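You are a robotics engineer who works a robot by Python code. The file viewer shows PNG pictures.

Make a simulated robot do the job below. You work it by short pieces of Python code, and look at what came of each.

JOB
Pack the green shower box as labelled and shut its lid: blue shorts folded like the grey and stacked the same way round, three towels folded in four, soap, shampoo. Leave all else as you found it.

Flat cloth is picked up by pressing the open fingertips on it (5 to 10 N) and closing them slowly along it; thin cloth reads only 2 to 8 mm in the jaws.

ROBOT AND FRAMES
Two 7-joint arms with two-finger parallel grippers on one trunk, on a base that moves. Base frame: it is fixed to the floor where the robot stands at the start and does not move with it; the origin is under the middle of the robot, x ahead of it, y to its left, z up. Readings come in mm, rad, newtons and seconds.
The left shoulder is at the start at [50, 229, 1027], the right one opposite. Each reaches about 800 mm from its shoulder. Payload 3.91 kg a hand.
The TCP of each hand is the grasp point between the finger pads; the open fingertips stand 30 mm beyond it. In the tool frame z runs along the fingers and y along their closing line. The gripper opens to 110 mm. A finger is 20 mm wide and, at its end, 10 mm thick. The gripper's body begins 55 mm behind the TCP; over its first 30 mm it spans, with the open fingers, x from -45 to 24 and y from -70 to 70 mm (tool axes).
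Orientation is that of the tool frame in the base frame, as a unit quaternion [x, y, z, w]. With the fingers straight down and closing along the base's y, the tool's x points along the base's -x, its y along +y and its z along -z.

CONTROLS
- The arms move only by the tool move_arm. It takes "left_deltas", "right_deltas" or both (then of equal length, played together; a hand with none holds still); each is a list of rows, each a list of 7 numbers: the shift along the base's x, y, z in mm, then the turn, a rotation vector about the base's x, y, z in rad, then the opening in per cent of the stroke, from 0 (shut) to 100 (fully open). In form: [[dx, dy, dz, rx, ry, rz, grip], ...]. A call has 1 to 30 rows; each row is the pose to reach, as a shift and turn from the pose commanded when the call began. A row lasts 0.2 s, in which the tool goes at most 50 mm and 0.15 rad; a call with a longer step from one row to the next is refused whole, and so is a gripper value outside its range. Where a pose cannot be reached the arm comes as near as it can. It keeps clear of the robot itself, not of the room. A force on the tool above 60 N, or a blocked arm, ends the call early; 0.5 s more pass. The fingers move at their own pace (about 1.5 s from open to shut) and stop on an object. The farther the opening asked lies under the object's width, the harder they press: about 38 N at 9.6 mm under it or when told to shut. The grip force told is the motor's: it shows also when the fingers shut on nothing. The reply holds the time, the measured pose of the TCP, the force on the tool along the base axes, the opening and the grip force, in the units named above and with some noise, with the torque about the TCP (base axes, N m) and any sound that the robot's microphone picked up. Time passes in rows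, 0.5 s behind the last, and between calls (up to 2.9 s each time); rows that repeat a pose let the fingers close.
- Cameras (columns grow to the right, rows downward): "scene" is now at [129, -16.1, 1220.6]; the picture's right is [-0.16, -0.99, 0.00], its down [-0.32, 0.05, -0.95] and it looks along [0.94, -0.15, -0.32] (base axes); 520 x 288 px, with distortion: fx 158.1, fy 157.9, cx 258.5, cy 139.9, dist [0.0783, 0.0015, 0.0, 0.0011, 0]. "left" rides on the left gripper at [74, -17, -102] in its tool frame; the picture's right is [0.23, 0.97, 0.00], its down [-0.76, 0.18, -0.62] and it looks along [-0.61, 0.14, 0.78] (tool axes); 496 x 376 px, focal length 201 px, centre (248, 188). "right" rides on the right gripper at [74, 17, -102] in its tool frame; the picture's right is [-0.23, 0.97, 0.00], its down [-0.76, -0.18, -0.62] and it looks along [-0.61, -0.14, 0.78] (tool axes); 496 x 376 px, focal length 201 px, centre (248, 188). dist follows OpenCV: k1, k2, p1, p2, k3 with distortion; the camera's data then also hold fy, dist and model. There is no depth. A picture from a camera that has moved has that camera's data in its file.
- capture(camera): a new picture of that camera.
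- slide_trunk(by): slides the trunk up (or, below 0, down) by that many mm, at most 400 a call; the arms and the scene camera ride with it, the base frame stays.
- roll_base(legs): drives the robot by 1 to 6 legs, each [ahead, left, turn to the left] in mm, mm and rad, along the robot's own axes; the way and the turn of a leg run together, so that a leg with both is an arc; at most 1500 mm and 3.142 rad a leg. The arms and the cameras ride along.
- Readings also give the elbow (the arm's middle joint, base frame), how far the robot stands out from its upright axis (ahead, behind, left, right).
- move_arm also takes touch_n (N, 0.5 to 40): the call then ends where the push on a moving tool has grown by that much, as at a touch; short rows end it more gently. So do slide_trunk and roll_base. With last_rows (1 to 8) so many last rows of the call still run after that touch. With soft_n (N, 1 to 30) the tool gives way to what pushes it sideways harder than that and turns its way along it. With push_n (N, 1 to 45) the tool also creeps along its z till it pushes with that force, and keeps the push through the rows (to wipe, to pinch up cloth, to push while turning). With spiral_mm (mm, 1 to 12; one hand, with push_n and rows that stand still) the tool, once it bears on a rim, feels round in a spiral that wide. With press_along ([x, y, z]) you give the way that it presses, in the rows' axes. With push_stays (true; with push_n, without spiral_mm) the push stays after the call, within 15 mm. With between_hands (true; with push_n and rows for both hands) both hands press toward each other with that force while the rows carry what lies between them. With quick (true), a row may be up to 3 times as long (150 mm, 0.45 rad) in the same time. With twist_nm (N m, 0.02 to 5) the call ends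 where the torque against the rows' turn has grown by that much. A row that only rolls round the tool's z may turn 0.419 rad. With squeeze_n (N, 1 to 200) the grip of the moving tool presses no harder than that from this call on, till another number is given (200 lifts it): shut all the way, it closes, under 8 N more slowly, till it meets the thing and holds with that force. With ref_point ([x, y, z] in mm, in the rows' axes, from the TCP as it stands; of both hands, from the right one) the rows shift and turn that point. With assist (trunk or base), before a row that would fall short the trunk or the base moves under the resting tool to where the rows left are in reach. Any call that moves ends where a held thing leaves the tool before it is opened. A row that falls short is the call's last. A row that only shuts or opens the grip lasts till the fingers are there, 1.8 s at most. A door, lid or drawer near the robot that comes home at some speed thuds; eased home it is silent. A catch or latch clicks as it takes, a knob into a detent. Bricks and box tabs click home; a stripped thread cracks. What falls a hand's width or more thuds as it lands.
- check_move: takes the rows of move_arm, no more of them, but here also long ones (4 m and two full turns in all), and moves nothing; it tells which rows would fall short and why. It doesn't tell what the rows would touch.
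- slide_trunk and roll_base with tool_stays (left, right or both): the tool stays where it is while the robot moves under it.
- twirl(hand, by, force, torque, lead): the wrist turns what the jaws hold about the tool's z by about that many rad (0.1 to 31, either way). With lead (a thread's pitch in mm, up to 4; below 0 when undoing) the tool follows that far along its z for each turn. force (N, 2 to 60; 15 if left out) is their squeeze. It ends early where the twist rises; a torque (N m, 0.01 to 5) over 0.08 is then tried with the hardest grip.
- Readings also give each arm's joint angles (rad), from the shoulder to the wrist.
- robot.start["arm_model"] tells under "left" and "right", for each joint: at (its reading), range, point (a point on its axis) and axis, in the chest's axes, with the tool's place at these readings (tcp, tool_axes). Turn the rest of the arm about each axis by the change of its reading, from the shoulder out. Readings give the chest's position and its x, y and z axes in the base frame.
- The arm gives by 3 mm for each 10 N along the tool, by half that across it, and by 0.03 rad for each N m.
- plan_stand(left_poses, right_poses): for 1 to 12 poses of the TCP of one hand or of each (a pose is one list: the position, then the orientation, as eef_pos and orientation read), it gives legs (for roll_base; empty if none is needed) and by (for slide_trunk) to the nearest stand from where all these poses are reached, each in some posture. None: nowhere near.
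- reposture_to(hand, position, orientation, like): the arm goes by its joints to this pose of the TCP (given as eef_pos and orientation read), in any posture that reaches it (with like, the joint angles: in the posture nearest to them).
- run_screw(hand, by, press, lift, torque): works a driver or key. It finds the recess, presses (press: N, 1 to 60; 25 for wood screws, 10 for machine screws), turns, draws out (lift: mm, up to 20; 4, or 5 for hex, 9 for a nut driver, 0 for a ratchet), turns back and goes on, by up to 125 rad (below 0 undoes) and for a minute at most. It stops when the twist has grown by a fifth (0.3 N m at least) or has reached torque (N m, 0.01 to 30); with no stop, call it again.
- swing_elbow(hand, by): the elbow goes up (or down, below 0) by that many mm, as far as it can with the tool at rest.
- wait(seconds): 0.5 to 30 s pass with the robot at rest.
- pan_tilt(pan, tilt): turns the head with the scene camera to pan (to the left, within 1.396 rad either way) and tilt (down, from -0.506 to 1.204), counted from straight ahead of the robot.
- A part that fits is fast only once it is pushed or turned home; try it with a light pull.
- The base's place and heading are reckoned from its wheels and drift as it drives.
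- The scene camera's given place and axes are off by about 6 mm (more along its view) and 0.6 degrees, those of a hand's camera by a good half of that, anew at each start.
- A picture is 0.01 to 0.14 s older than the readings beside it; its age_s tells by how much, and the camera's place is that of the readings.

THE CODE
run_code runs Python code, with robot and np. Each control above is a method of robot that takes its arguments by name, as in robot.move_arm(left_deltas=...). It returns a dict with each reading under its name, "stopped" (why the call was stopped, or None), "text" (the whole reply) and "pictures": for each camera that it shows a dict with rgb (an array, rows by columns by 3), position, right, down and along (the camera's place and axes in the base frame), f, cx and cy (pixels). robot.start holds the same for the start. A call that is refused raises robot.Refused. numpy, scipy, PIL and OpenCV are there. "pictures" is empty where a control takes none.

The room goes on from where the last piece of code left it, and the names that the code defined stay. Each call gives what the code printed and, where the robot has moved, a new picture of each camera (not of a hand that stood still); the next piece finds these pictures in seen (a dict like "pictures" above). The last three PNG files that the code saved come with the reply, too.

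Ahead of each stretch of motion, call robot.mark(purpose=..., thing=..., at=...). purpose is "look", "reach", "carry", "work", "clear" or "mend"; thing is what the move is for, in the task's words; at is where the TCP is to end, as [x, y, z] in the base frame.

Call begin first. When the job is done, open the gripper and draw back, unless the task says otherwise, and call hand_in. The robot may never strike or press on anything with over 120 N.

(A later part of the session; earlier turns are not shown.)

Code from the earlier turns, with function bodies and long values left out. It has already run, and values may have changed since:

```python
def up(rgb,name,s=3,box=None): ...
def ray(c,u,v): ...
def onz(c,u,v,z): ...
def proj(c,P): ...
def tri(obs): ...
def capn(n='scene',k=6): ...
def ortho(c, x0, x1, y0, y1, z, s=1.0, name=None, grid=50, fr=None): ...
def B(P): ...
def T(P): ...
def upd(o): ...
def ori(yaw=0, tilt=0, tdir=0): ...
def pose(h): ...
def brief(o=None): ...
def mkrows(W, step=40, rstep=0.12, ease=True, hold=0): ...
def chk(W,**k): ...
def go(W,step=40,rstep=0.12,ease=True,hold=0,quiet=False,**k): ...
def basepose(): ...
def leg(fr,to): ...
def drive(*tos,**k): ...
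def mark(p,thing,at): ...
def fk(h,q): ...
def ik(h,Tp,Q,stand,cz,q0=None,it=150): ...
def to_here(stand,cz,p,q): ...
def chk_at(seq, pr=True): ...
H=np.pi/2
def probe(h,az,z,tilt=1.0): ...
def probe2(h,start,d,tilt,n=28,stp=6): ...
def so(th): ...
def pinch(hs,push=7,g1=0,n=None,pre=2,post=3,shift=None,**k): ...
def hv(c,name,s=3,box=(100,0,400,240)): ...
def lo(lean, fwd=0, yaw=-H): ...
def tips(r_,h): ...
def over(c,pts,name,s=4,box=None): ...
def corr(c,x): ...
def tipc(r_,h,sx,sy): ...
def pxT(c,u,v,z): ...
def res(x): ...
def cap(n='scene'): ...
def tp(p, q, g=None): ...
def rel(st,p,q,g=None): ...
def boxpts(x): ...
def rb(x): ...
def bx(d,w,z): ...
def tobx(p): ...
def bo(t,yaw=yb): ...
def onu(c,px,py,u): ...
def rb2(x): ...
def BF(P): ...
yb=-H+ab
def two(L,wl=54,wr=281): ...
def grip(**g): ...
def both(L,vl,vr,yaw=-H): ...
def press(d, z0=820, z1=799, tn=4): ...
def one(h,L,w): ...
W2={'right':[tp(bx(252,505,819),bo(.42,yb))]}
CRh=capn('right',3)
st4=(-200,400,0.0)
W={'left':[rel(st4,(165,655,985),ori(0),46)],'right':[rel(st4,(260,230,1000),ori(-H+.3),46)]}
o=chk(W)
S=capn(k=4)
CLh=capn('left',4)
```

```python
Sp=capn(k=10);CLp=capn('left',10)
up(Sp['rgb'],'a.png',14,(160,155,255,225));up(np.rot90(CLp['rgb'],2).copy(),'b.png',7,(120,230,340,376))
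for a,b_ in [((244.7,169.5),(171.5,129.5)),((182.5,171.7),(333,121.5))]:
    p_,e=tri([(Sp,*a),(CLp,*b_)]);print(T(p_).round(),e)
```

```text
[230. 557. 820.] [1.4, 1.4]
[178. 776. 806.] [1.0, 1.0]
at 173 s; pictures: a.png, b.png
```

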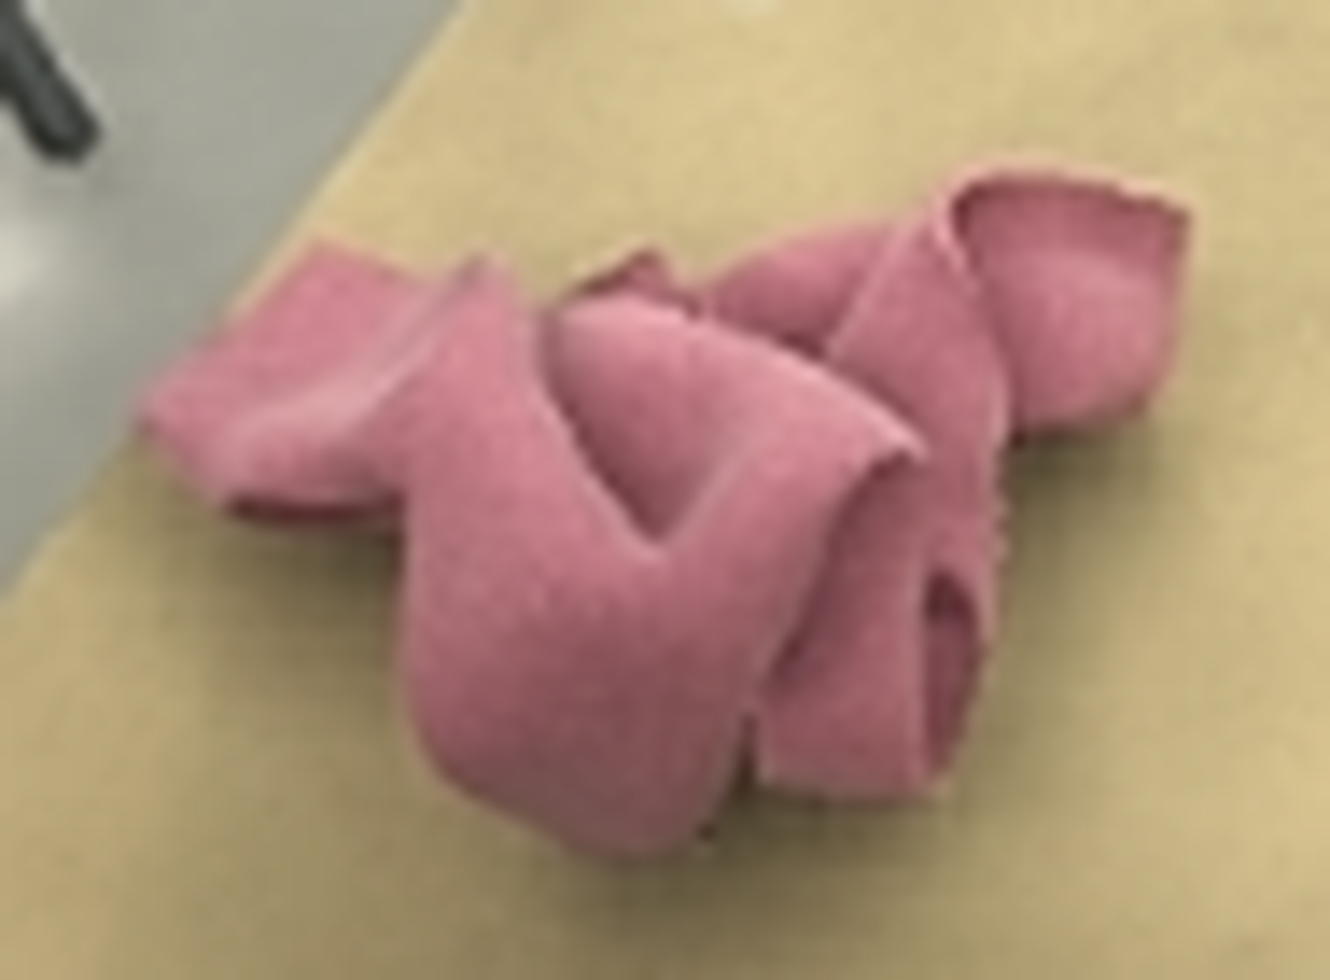

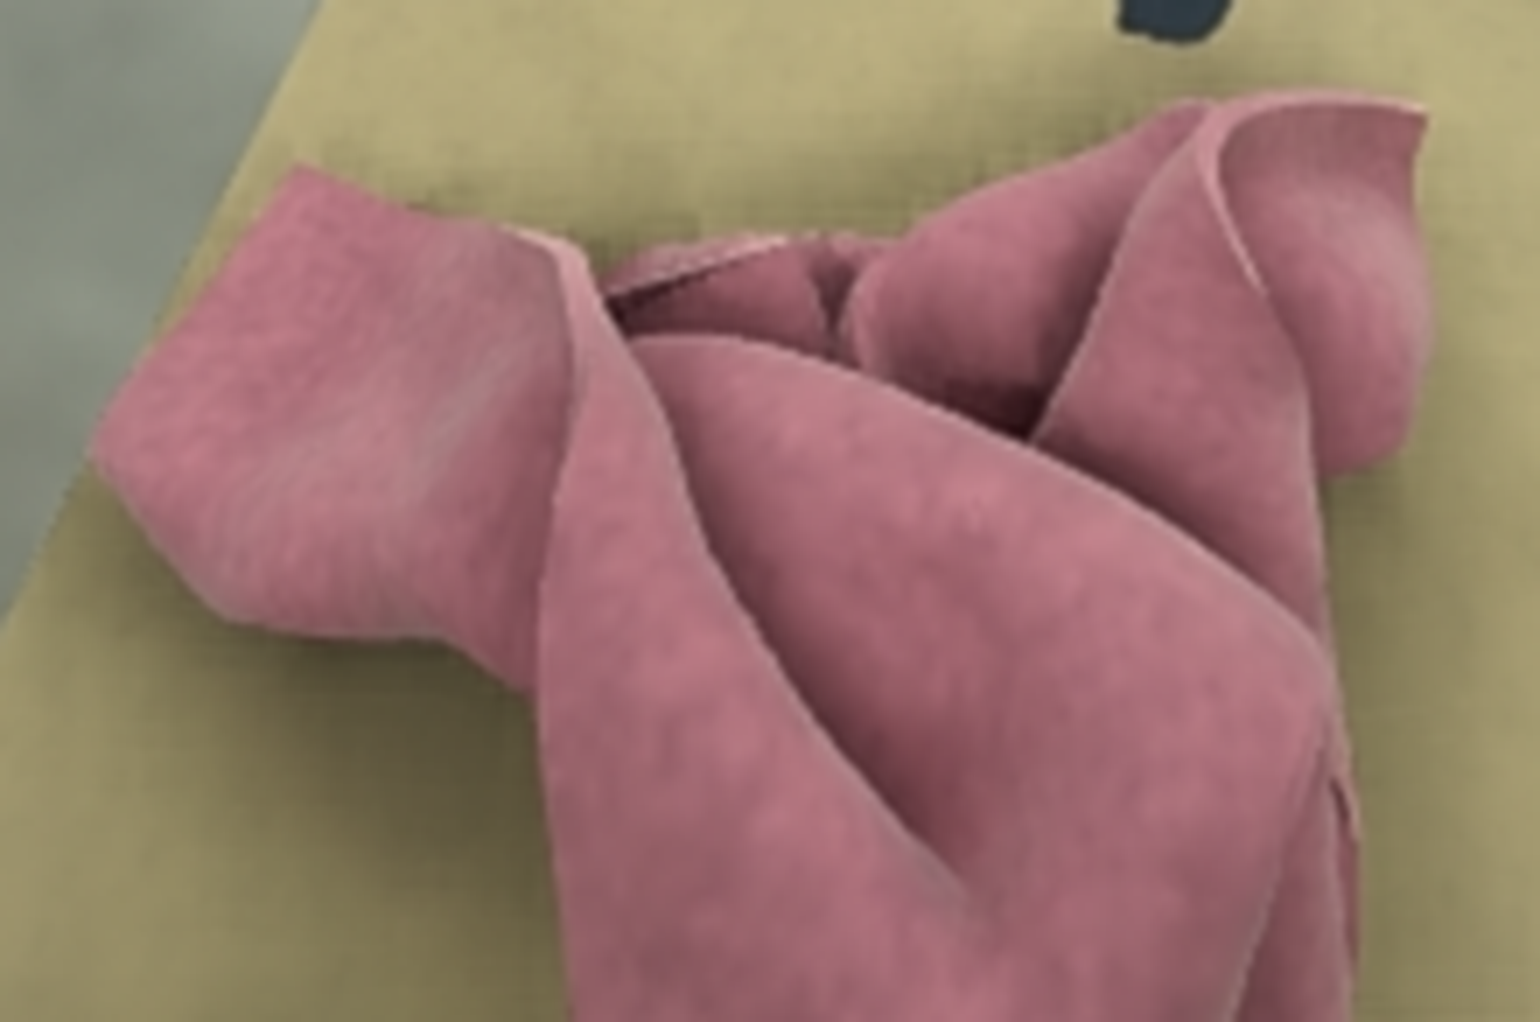

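```python
p_,e=tri([(Sp,228,168.4),(CLp,201.9,124.1)]);print(T(p_).round(),e)
W={'left':[tp((155,760,885),ori(-H),48)],'right':[tp((222,560,895),ori(-H),42)]}
o=chk({h:w+[tp(w[-1][0]-[0,0,108],ori(-H))] for h,w in W.items()})
if 'every' in o['text']:
    mark("reach","pink towel",(222,565,845))
    go(W)
    CLh=capn('left',4);CRh=capn('right',4)
    hv(CLh,'a.png',4,(100,20,400,240));hv(CRh,'b.png',4,(100,0,400,240))
    ortho(CLh,30,300,600,820,810,3.5,'c.png',20,B);
```

```text
[199. 604. 854.] [0.5, 0.5]
16 rows: every row is in reach
t=175.9 stopped=None
 left T[155.2 759.9 914.8] z-axis[-0. -0. -1.] yaw -1.57 F[-0.2, -0.1, 0.1] gap 51.8 gf 0.0 elbowT[ -83.  941. 1124.] j[ 1.51  1.46 -1.59  2.17  1.52 -1.51 -0.85]
 right T[222.1 559.9 925.2] z-axis[ 0. -0. -1.] yaw -1.56 F[-0.1, -0.3, -0.3] gap 47.7 gf 0.1 elbowT[ 150.  269. 1103.] j[ 1.48 -0.24 -1.5   1.17 -1.69  1.62 -0.18]
 base T[-192.2  406.6] -0.010 chest z 1128 
 left joints allow a turn about the tool's z of: [2.094, -3.84] | right joints allow a turn about the tool's z of: [3.142, -2.793]
at 176 s; pictures: scene, right, left, a.png, b.png, c.png
```

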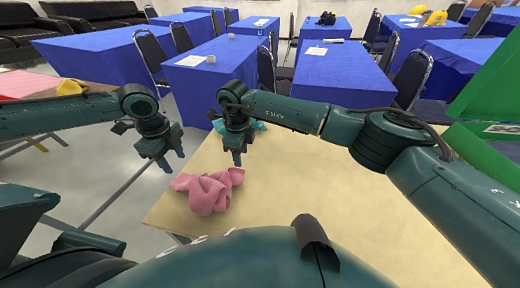

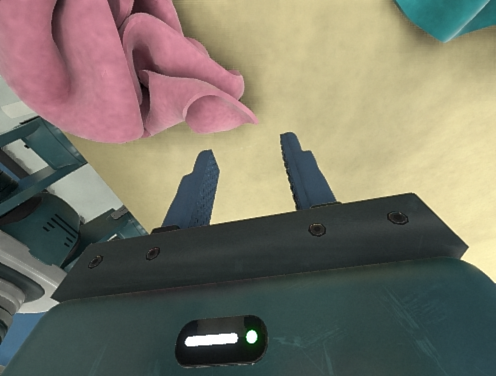

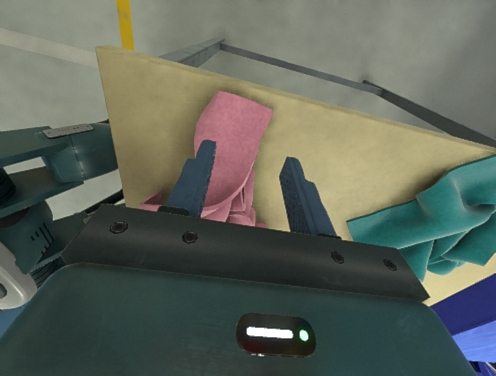

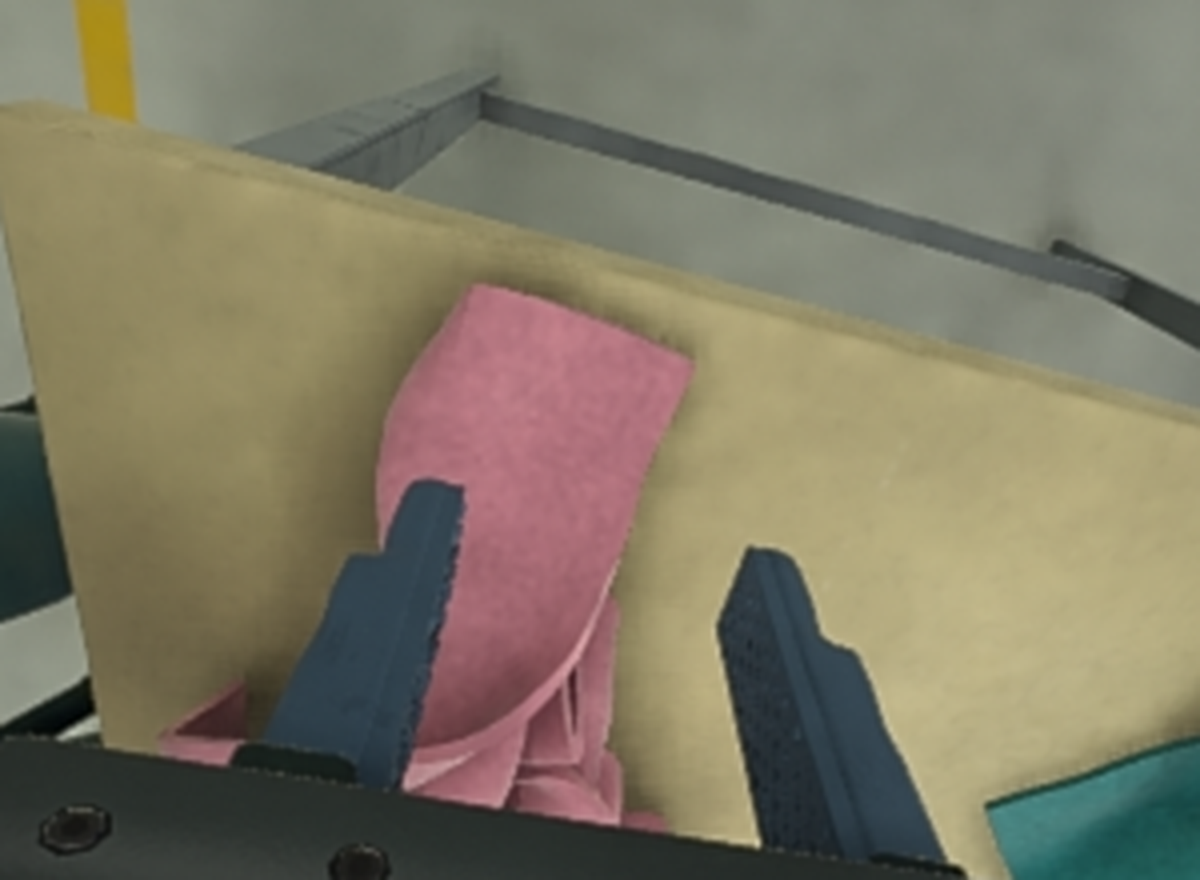

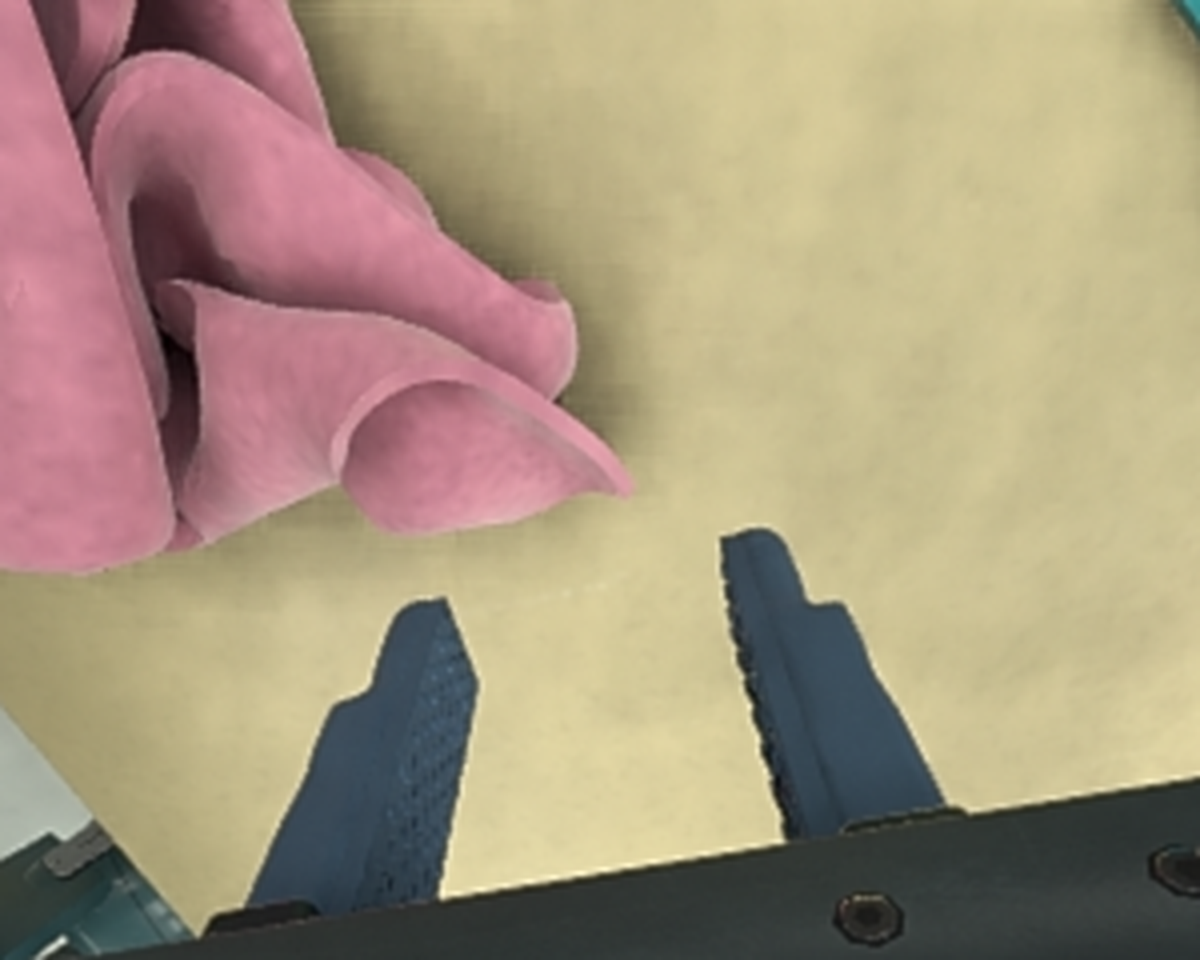

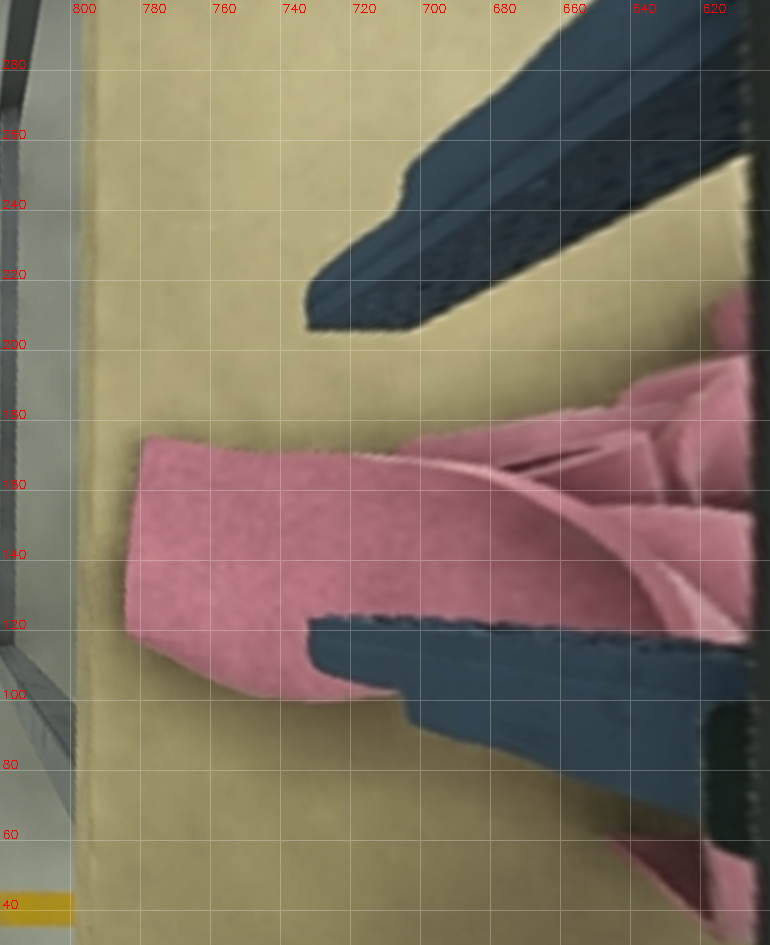

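```python
p_,e=tri([(Sp,244.7,169.5),(CLp,171.5,129.5),(CRh,257.6,123.4)]);print('right corner',T(p_).round(),e)
p_,e=tri([(Sp,182.5,171.7),(CLp,333,121.5),(CLh,273,110.5)]);print('left corner',T(p_).round(),e)
def curve3(c1,pts1,c2,pts2):
    # match points of a curve in c1 to a polyline in c2
    P2=np.vstack([np.linspace(a,b_,25) for a,b_ in zip(pts2[:-1],pts2[1:])]);out=[]
    for p in pts1:
        r_=[tri([(c1,*p),(c2,*q)]) for q in P2];i=int(np.argmin([x[1][0] for x in r_]));out.append((T(r_[i][0]).round().tolist(),r_[i][1][0]))
    return out
hemR=[(100+x/4-.4,y/4-.4) for x,y in [(632,490),(590,440),(530,398),(470,372),(420,372),(365,395),(338,450)]]
hemL=[(495-(120+x/7-.5),375-(230+y/7-.5)) for x,y in [(1427,108),(1370,97),(1300,97),(1240,115),(1208,160),(1225,220),(1260,280)]]
for x in curve3(CRh,hemR,CLp,hemL): print(x)
```

```text
right corner [230. 556. 822.] [0.9, 3.6, 4.1]
left corner [177. 777. 806.] [1.5, 0.6, 1.3]
([231.0, 555.0, 818.0], 3.1)
([225.0, 570.0, 830.0], 0.0)
([215.0, 586.0, 845.0], 0.0)
([207.0, 596.0, 856.0], 0.0)
([200.0, 600.0, 868.0], 0.1)
([194.0, 602.0, 884.0], 0.0)
([191.0, 597.0, 897.0], 0.1)
at 176 s; pictures: none, as the robot has not moved
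```

```python
qr=ori(-H+0.42)
W={'left':[tp((155,767,828),ori(-H),33)],'right':[tp((222,563,828),qr,31)]}
go(W,step=22,quiet=True)
hv(capn('left',2),'a.png',3,(100,20,400,240));hv(capn('right',2),'b.png',3,(100,0,400,240))
o=go({'left':[tp((155,767,799),ori(-H))],'right':[tp((222,563,799),qr)]},step=5,ease=False,touch_n=4)
```

```text
t=179.3 stopped=stopped in row 6 (left hand): the force on the tool changed by as much as was asked; the commanded pose now lies on the row's line, as far along as the tool got
 left T[155.1 766.6 839.2] z-axis[-0. -0. -1.] yaw -1.57 F[0.1, 0.5, 3.1] gap 35.5 gf 0.0 elbowT[ -75.  940. 1116.] j[ 1.44  1.43 -1.78  2.1   1.38 -1.29 -0.86]
 right T[221.9 562.9 837.5] z-axis[-0.01  0.   -1.  ] yaw -1.15 F[0.3, -0.5, 0.8] gap 35.2 gf 0.1 elbowT[ 141.  275. 1062.] j[ 1.35 -0.27 -1.64  1.09 -1.75  1.47 -0.63]
 base T[-192.2  406.6] -0.010 chest z 1128 
 left joints allow a turn about the tool's z of: [2.094, -3.84] | right joints allow a turn about the tool's z of: [3.665, -2.269] | stopped in row 6 (left hand): the force on the tool changed by as much as was asked; the commanded pose now lies on the row's line, as far along as the tool got
at 179 s; pictures: scene, right, left, a.png, b.png
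```

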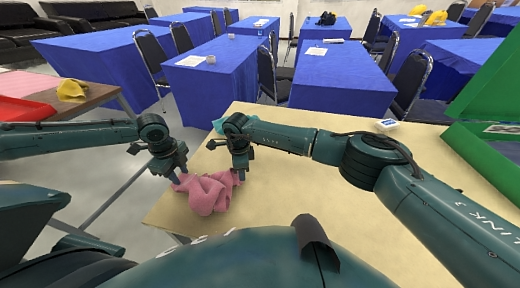

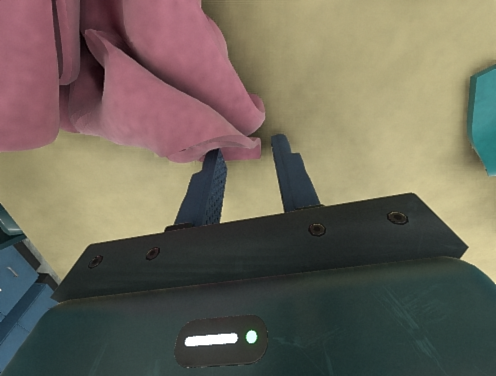

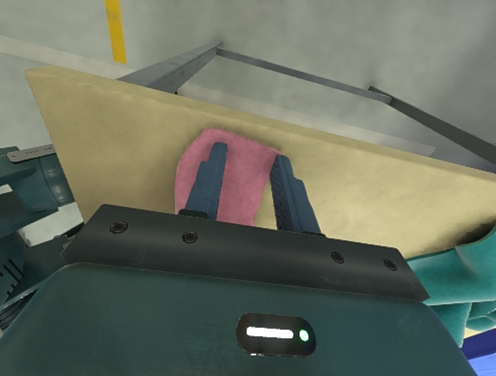

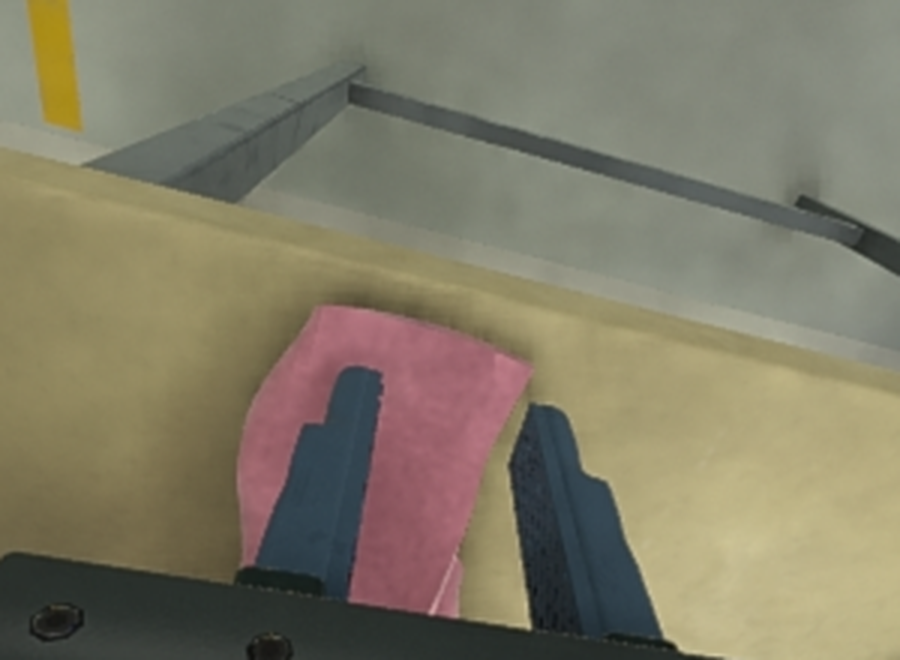

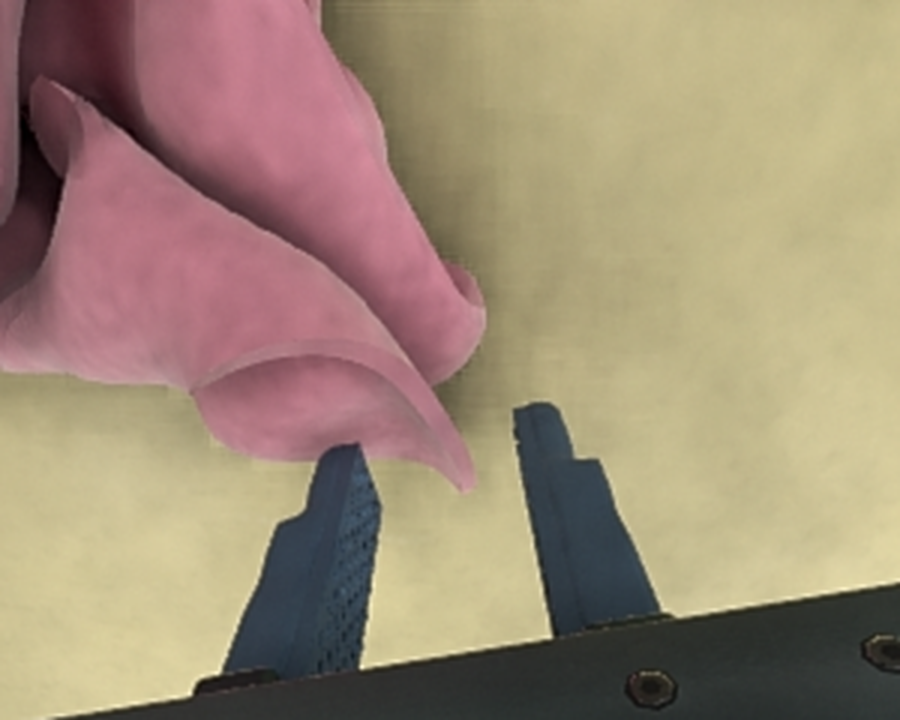

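```python
mark("work","pink towel",(220,567,836))
pinch(['left','right'],push=6,post=3,shift={'right':(-2,5,0)})
hv(capn('left',2),'a.png',3,(100,20,400,240));hv(capn('right',2),'b.png',3,(100,0,400,240))
```

```text
t=189.6 stopped=None
 left T[155.3 766.6 837.8] z-axis[-0. -0. -1.] yaw -1.57 F[-0.4, 0.3, 5.3] gap 3.8 gf 12.9 elbowT[ -74.  940. 1115.] j[ 1.43  1.43 -1.78  2.09  1.38 -1.29 -0.86]
 right T[220.7 567.4 838.6] z-axis[ 0.    0.01 -1.  ] yaw -1.15 F[0.2, -2.0, 6.3] gap 8.0 gf 10.7 elbowT[ 140.  279. 1063.] j[ 1.35 -0.28 -1.64  1.08 -1.76  1.46 -0.63]
 base T[-192.2  406.6] -0.010 chest z 1128 
 left_mean force: [-0.48, 0.19, 5.61] | right_mean force: [0.09, -1.94, 6.31] | left joints allow a turn about the tool's z of: [2.094, -3.84] | right joints allow a turn about the tool's z of: [3.665, -2.269]
at 190 s; pictures: scene, right, left, a.png, b.png
```

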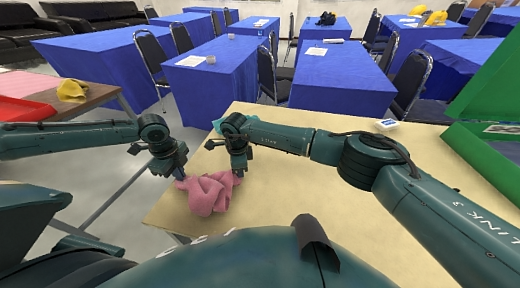

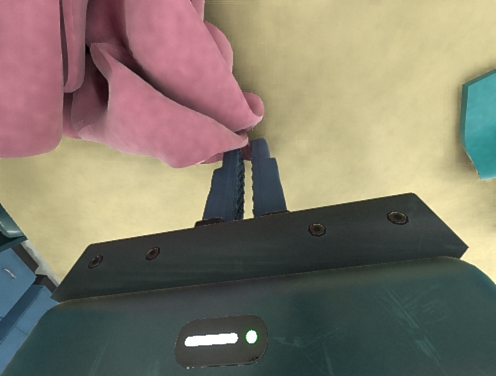

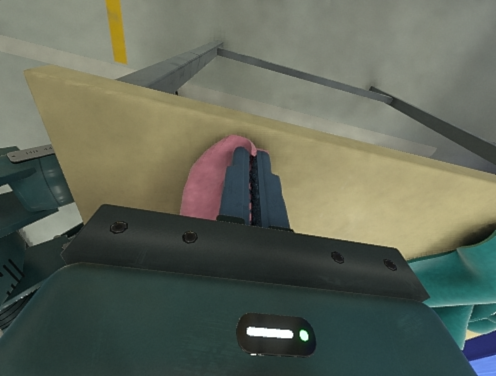

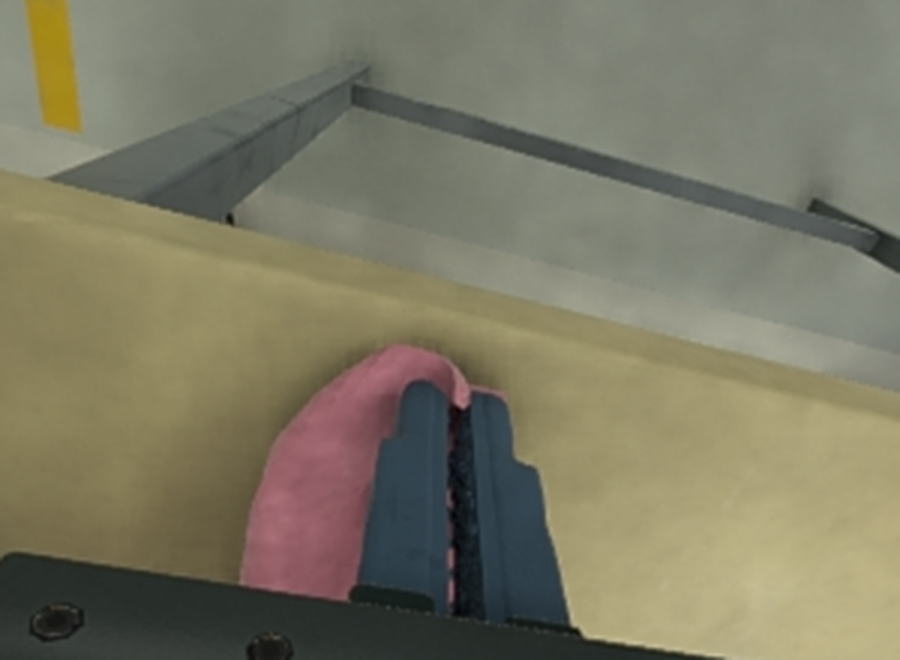

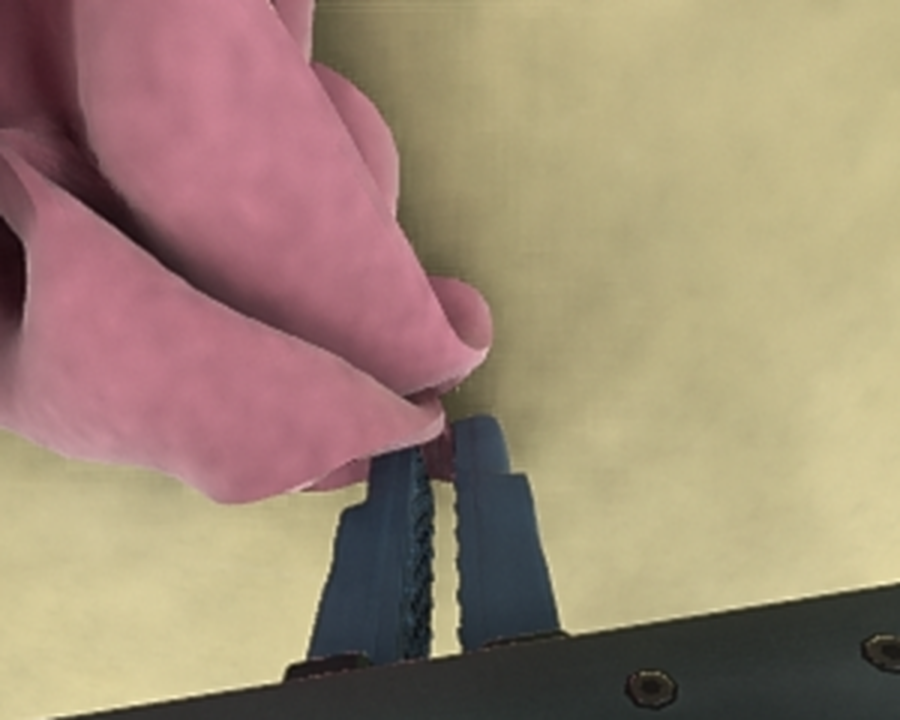

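```python
W={'left':[tp((170,745,900),ori(-H)),tp((290,530,1130),ori(-H,.5,0))],'right':[tp((222,545,900),ori(-H+.3)),tp((290,320,1130),ori(-H,.5,0))]}
o=chk(W,step=28)
if 'every' in o['text']:
    mark("carry","pink towel",(275,530,1156))
    go(W,step=28)
    S=capn(k=3);up(S['rgb'],'a.png',6,(180,30,420,230))
```

```text
17 rows: every row is in reach
t=193.4 stopped=None
 left T[ 274.9  530.3 1153. ] z-axis[ 0.48  0.   -0.88] yaw -1.57 F[-0.1, 0.2, -0.8] gap 3.8 gf 13.6 elbowT[  98.  806. 1234.] j[ 1.98  0.65 -1.42  1.89  1.52 -1.69 -0.33]
 right T[ 275.2  320.9 1153.8] z-axis[ 0.47 -0.   -0.88] yaw -1.57 F[-0.1, 0.3, -0.8] gap 2.6 gf 38.1 elbowT[ 116.   44. 1226.] j[ 1.91  0.5  -1.34  1.8  -1.67  1.75 -0.3 ]
 base T[-192.2  406.6] -0.010 chest z 1128 
 left joints allow a turn about the tool's z of: [2.618, -3.316] | right joints allow a turn about the tool's z of: [3.316, -2.618]
at 193 s; pictures: scene, right, left, a.png
```

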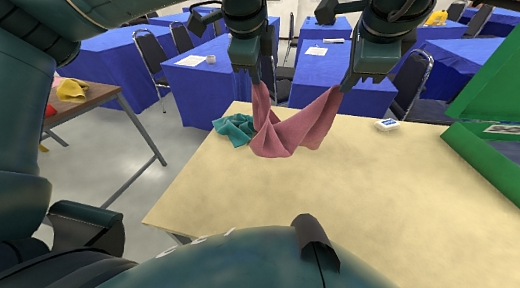

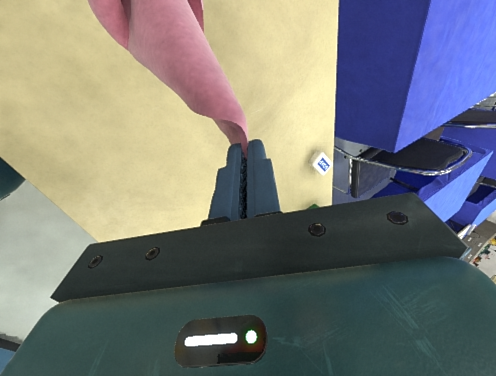

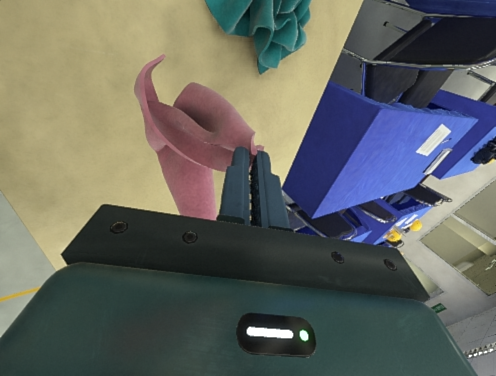

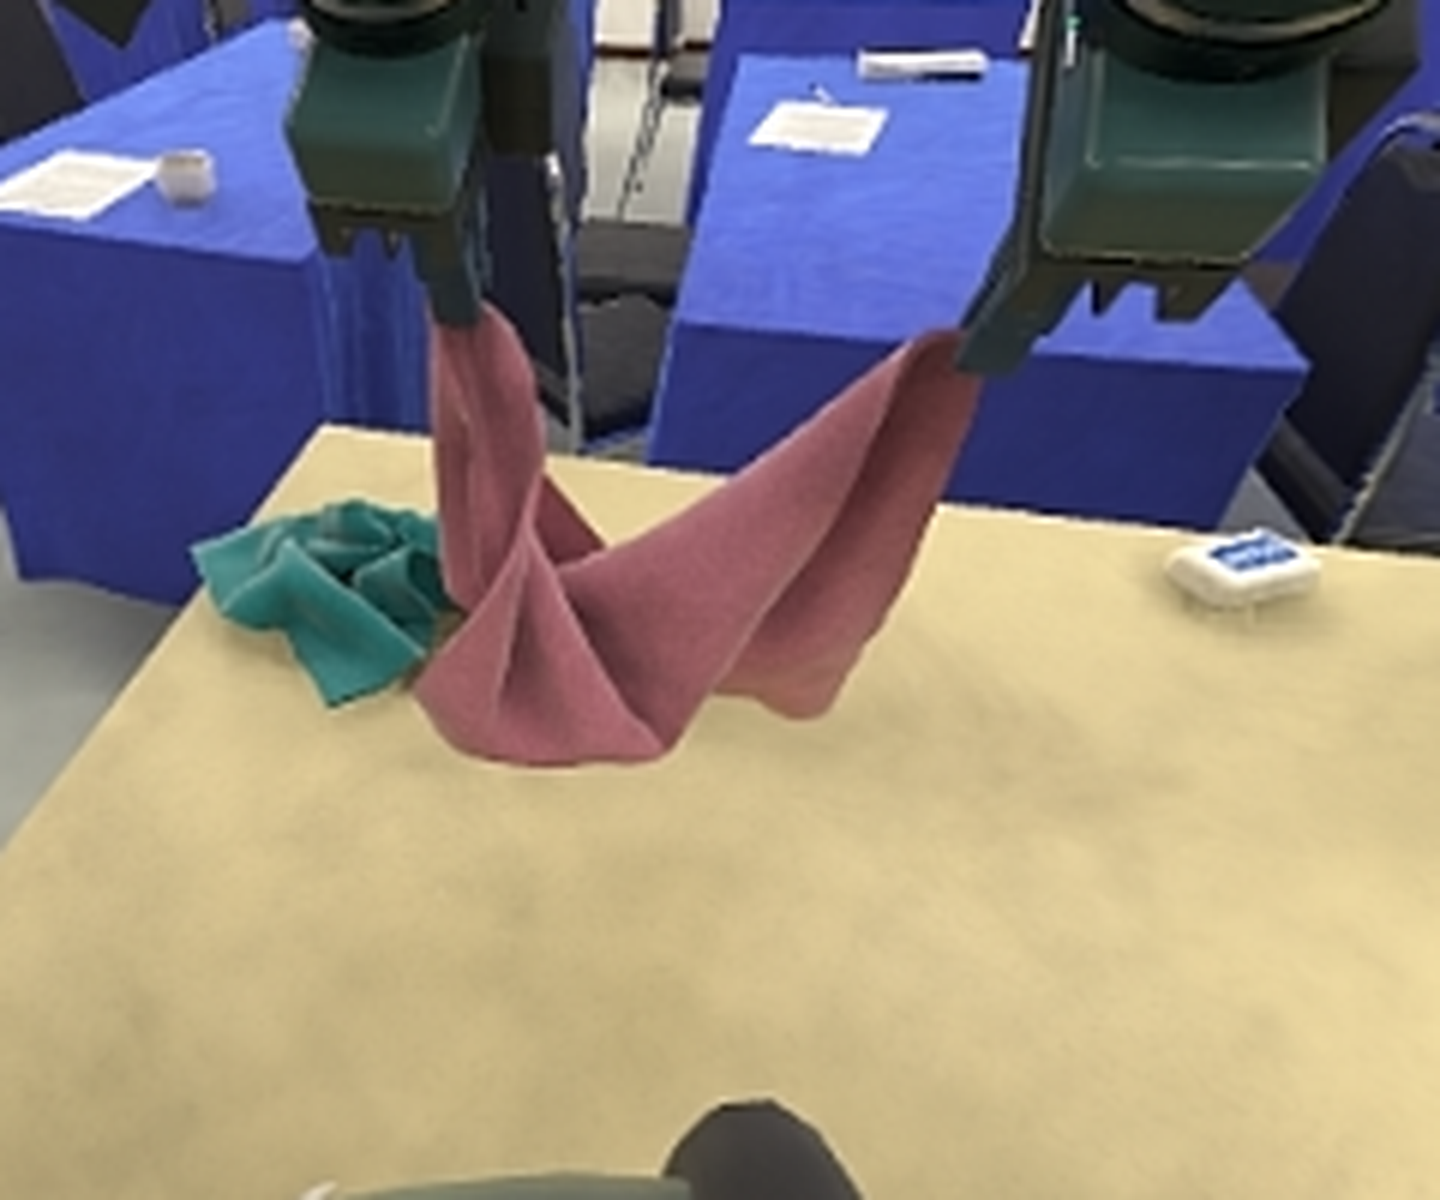

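```python
mark("work","pink towel",(275,580,1156))
W={'left':[tp((290,580,1130),ori(-H,.5,0))],'right':[tp((290,270,1130),ori(-H,.5,0))]}
go(W,step=10,touch_n=1.5)
S=capn(k=3);up(S['rgb'],'a.png',6,(180,30,420,230))
```

```text
t=195.9 stopped=None
 left T[ 276.   580.9 1157.4] z-axis[ 0.47 -0.   -0.88] yaw -1.57 F[0.1, -0.2, -0.8] gap 3.8 gf 12.8 elbowT[  75.  840. 1221.] j[ 1.97  0.79 -1.39  1.91  1.54 -1.7  -0.45]
 right T[ 275.5  269.9 1156. ] z-axis[ 0.48  0.   -0.88] yaw -1.57 F[-0.5, 0.1, -0.7] gap 2.6 gf 37.8 elbowT[  94.    4. 1216.] j[ 1.9   0.65 -1.32  1.87 -1.66  1.74 -0.38]
 base T[-192.2  406.6] -0.010 chest z 1128 
 left joints allow a turn about the tool's z of: [2.443, -3.316] | right joints allow a turn about the tool's z of: [3.316, -2.618]
at 196 s; pictures: scene, right, left, a.png
```

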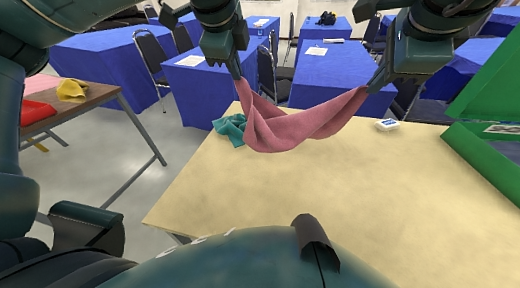

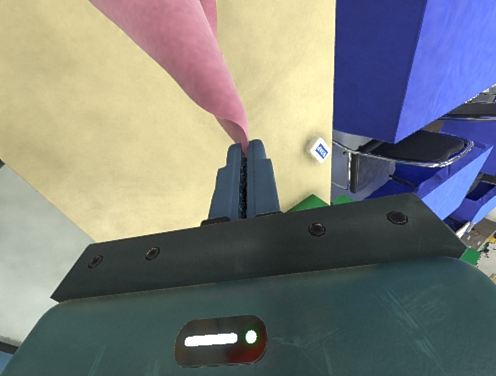

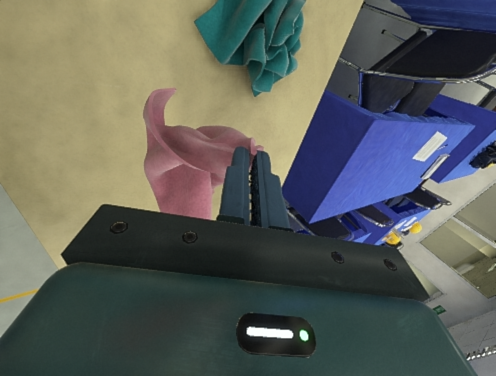

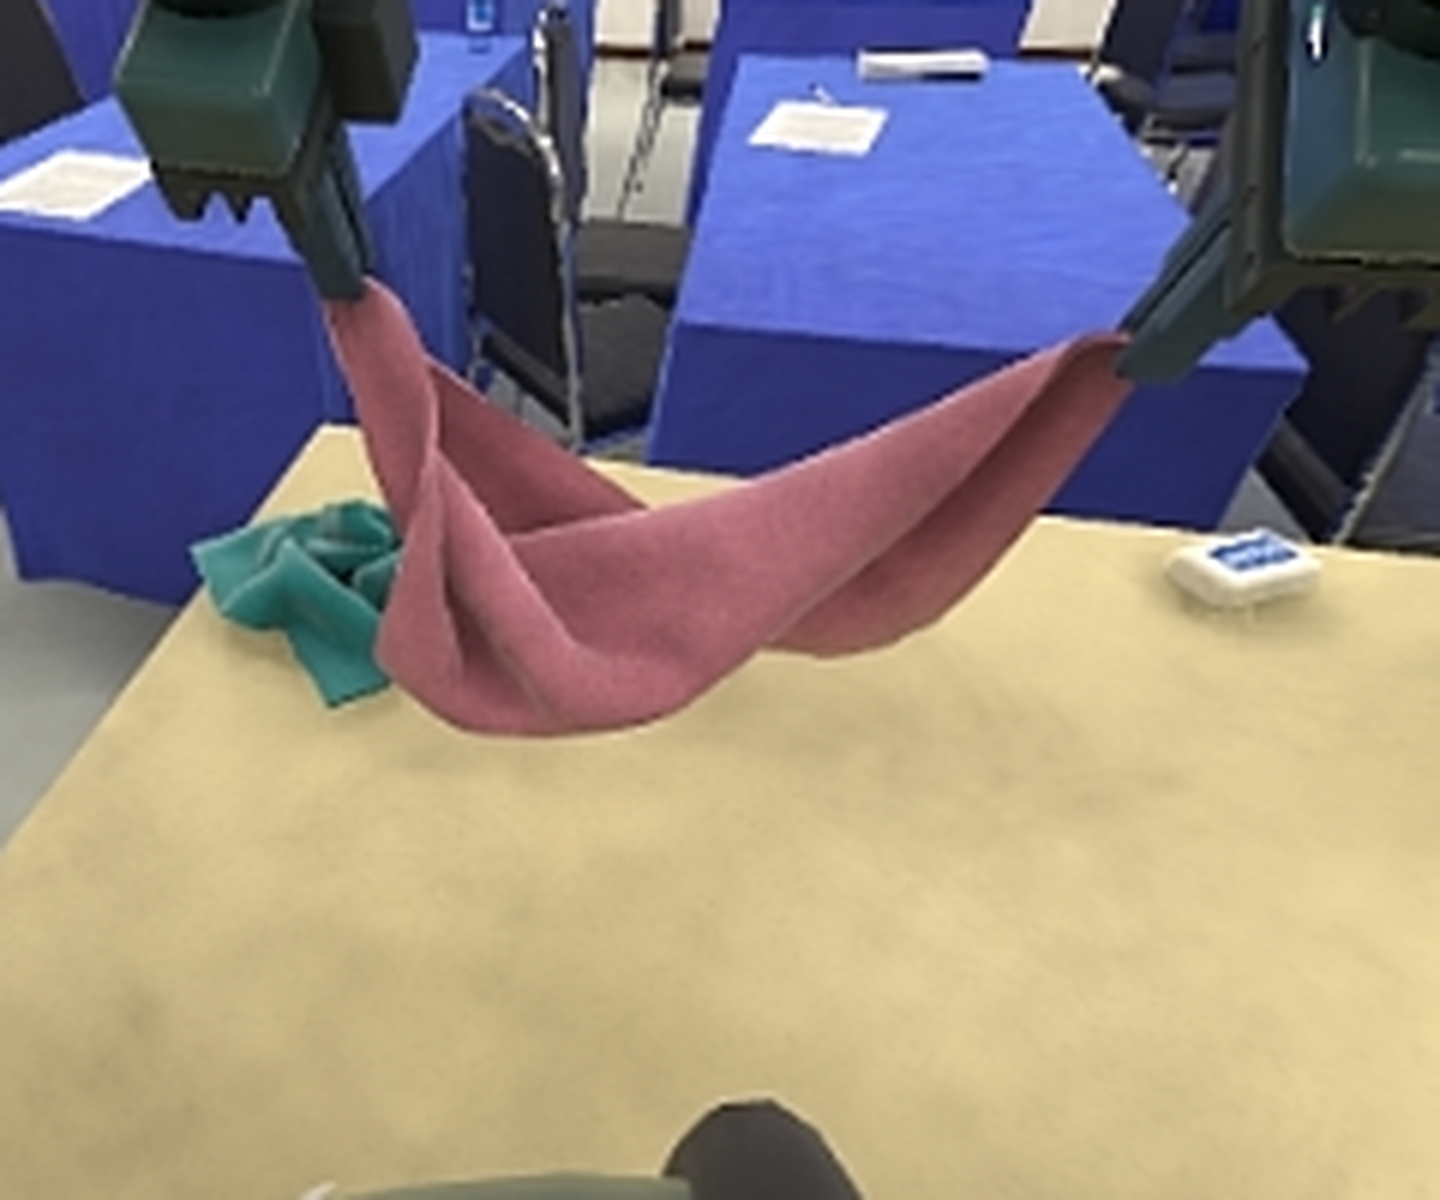

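```python
W={'left':[tp((290,630,1130),ori(-H,.5,0))],'right':[tp((290,220,1130),ori(-H,.5,0))]}
go(W,step=6,touch_n=1.3,ease=False)
S=capn(k=3);up(S['rgb'],'a.png',6,(170,30,440,230))
```

```text
t=201.0 stopped=None
 left T[ 275.2  628.9 1155.3] z-axis[ 0.48  0.   -0.88] yaw -1.57 F[-0.1, -0.1, -0.9] gap 3.8 gf 12.9 elbowT[  48.  871. 1206.] j[ 1.95  0.93 -1.37  1.94  1.53 -1.7  -0.56]
 right T[ 275.3  219.8 1156.5] z-axis[ 0.48  0.   -0.88] yaw -1.57 F[-0.4, 0.4, -0.9] gap 2.6 gf 37.4 elbowT[  70.  -32. 1204.] j[ 1.88  0.79 -1.29  1.91 -1.65  1.74 -0.49]
 base T[-192.2  406.6] -0.010 chest z 1128 
 left joints allow a turn about the tool's z of: [2.443, -3.491] | right joints allow a turn about the tool's z of: [3.491, -2.443]
at 201 s; pictures: scene, right, left, a.png
```

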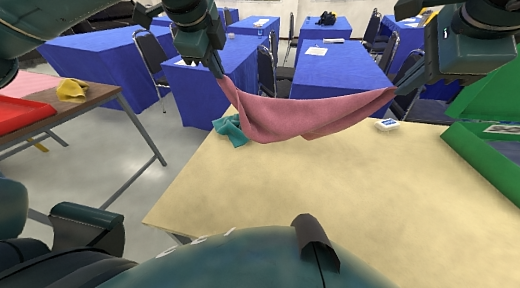

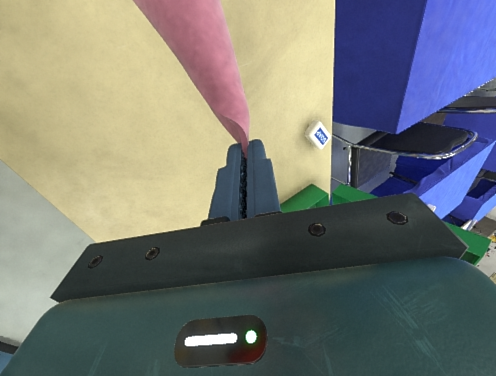

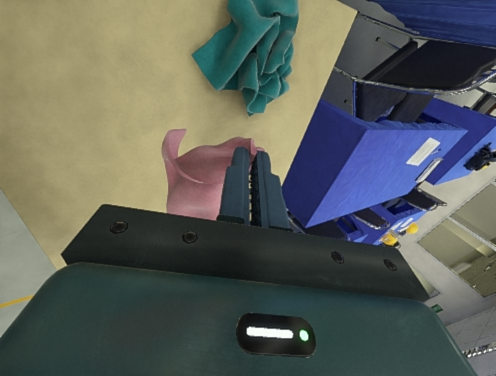

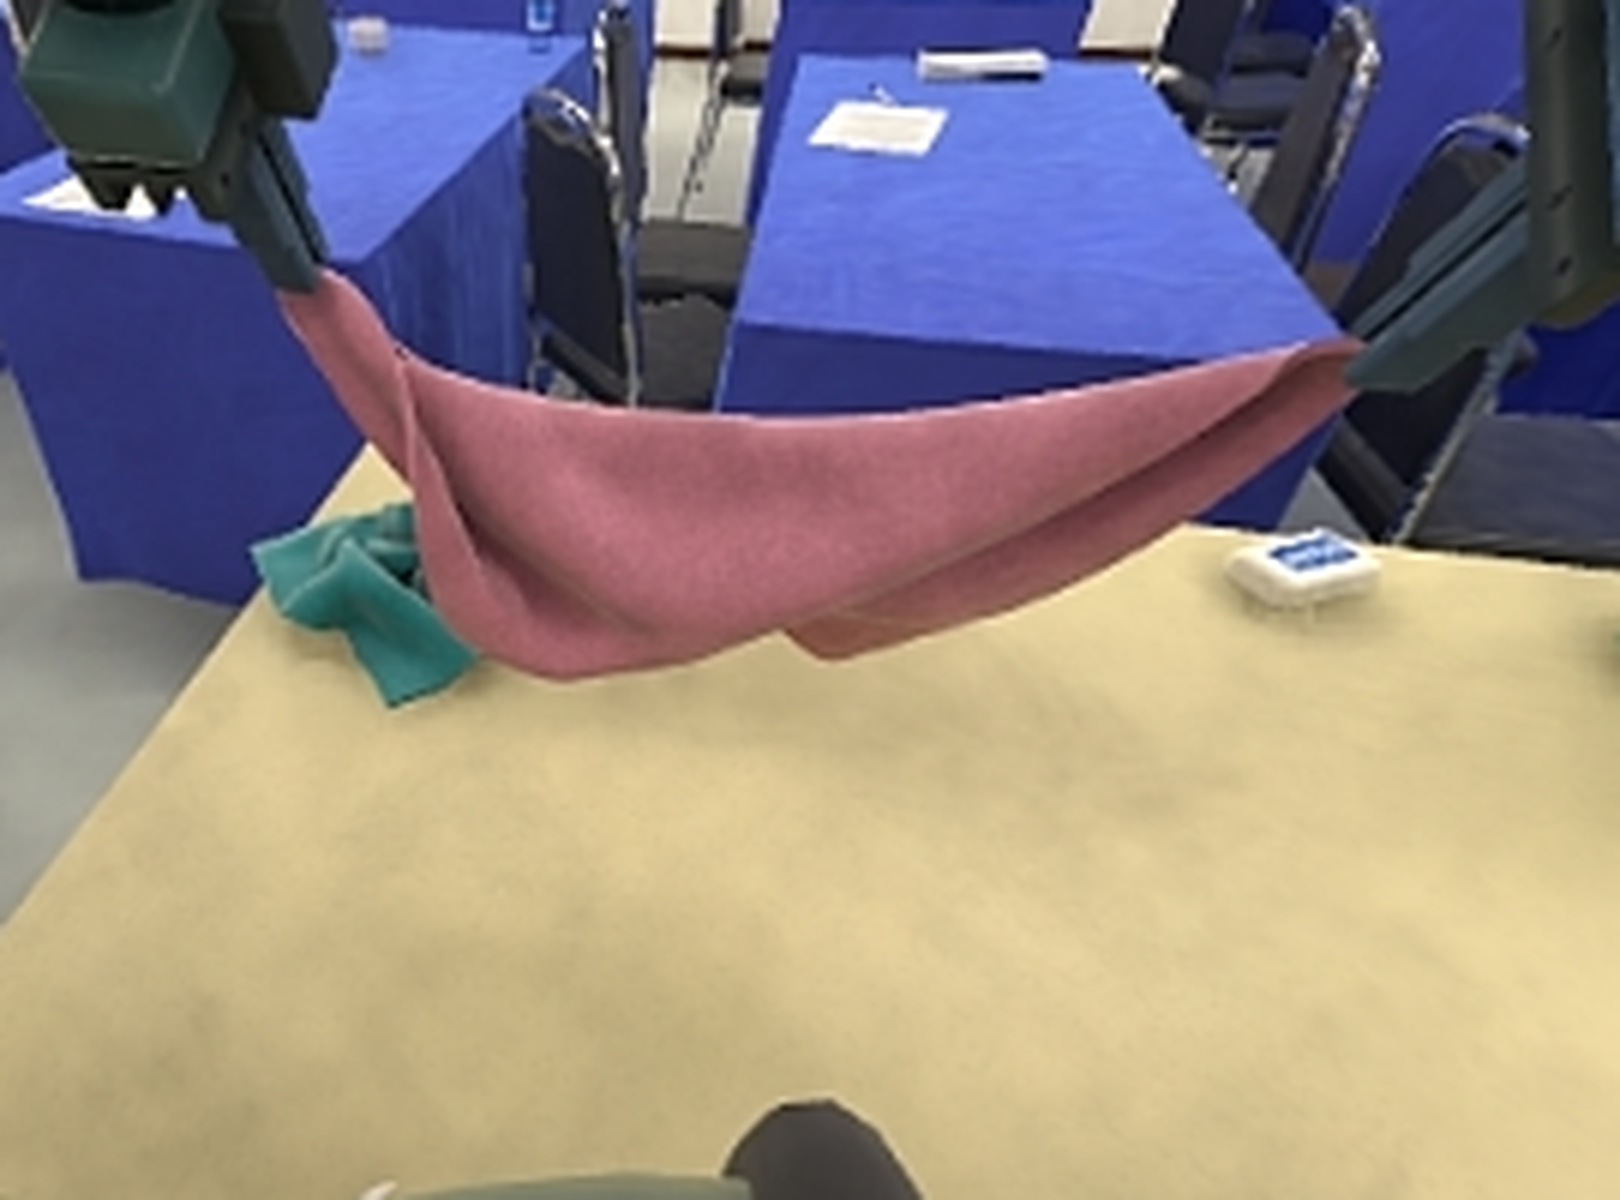

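```python
def vplane(c,u,v0,v1,z0,z1,name,s=2.5):
    # upright plane at depth u: picture up = z, left = +v
    return ortho(c,z0,z1,v0,v1,0,s,name,50,lambda P:B(np.c_[np.full(len(P),u),P[:,1],P[:,0]]))
S=capn(k=8);CLh=capn('left',4);CRh=capn('right',4)
vplane(S,290,180,680,850,1170,'a.png',2.8)
up(CLh['rgb'],'b.png',8,(140,110,290,225))
up(CLh['rgb'],'c.png',8,(170,0,320,130))
```

```text
at 204 s; pictures: a.png, b.png, c.png
```

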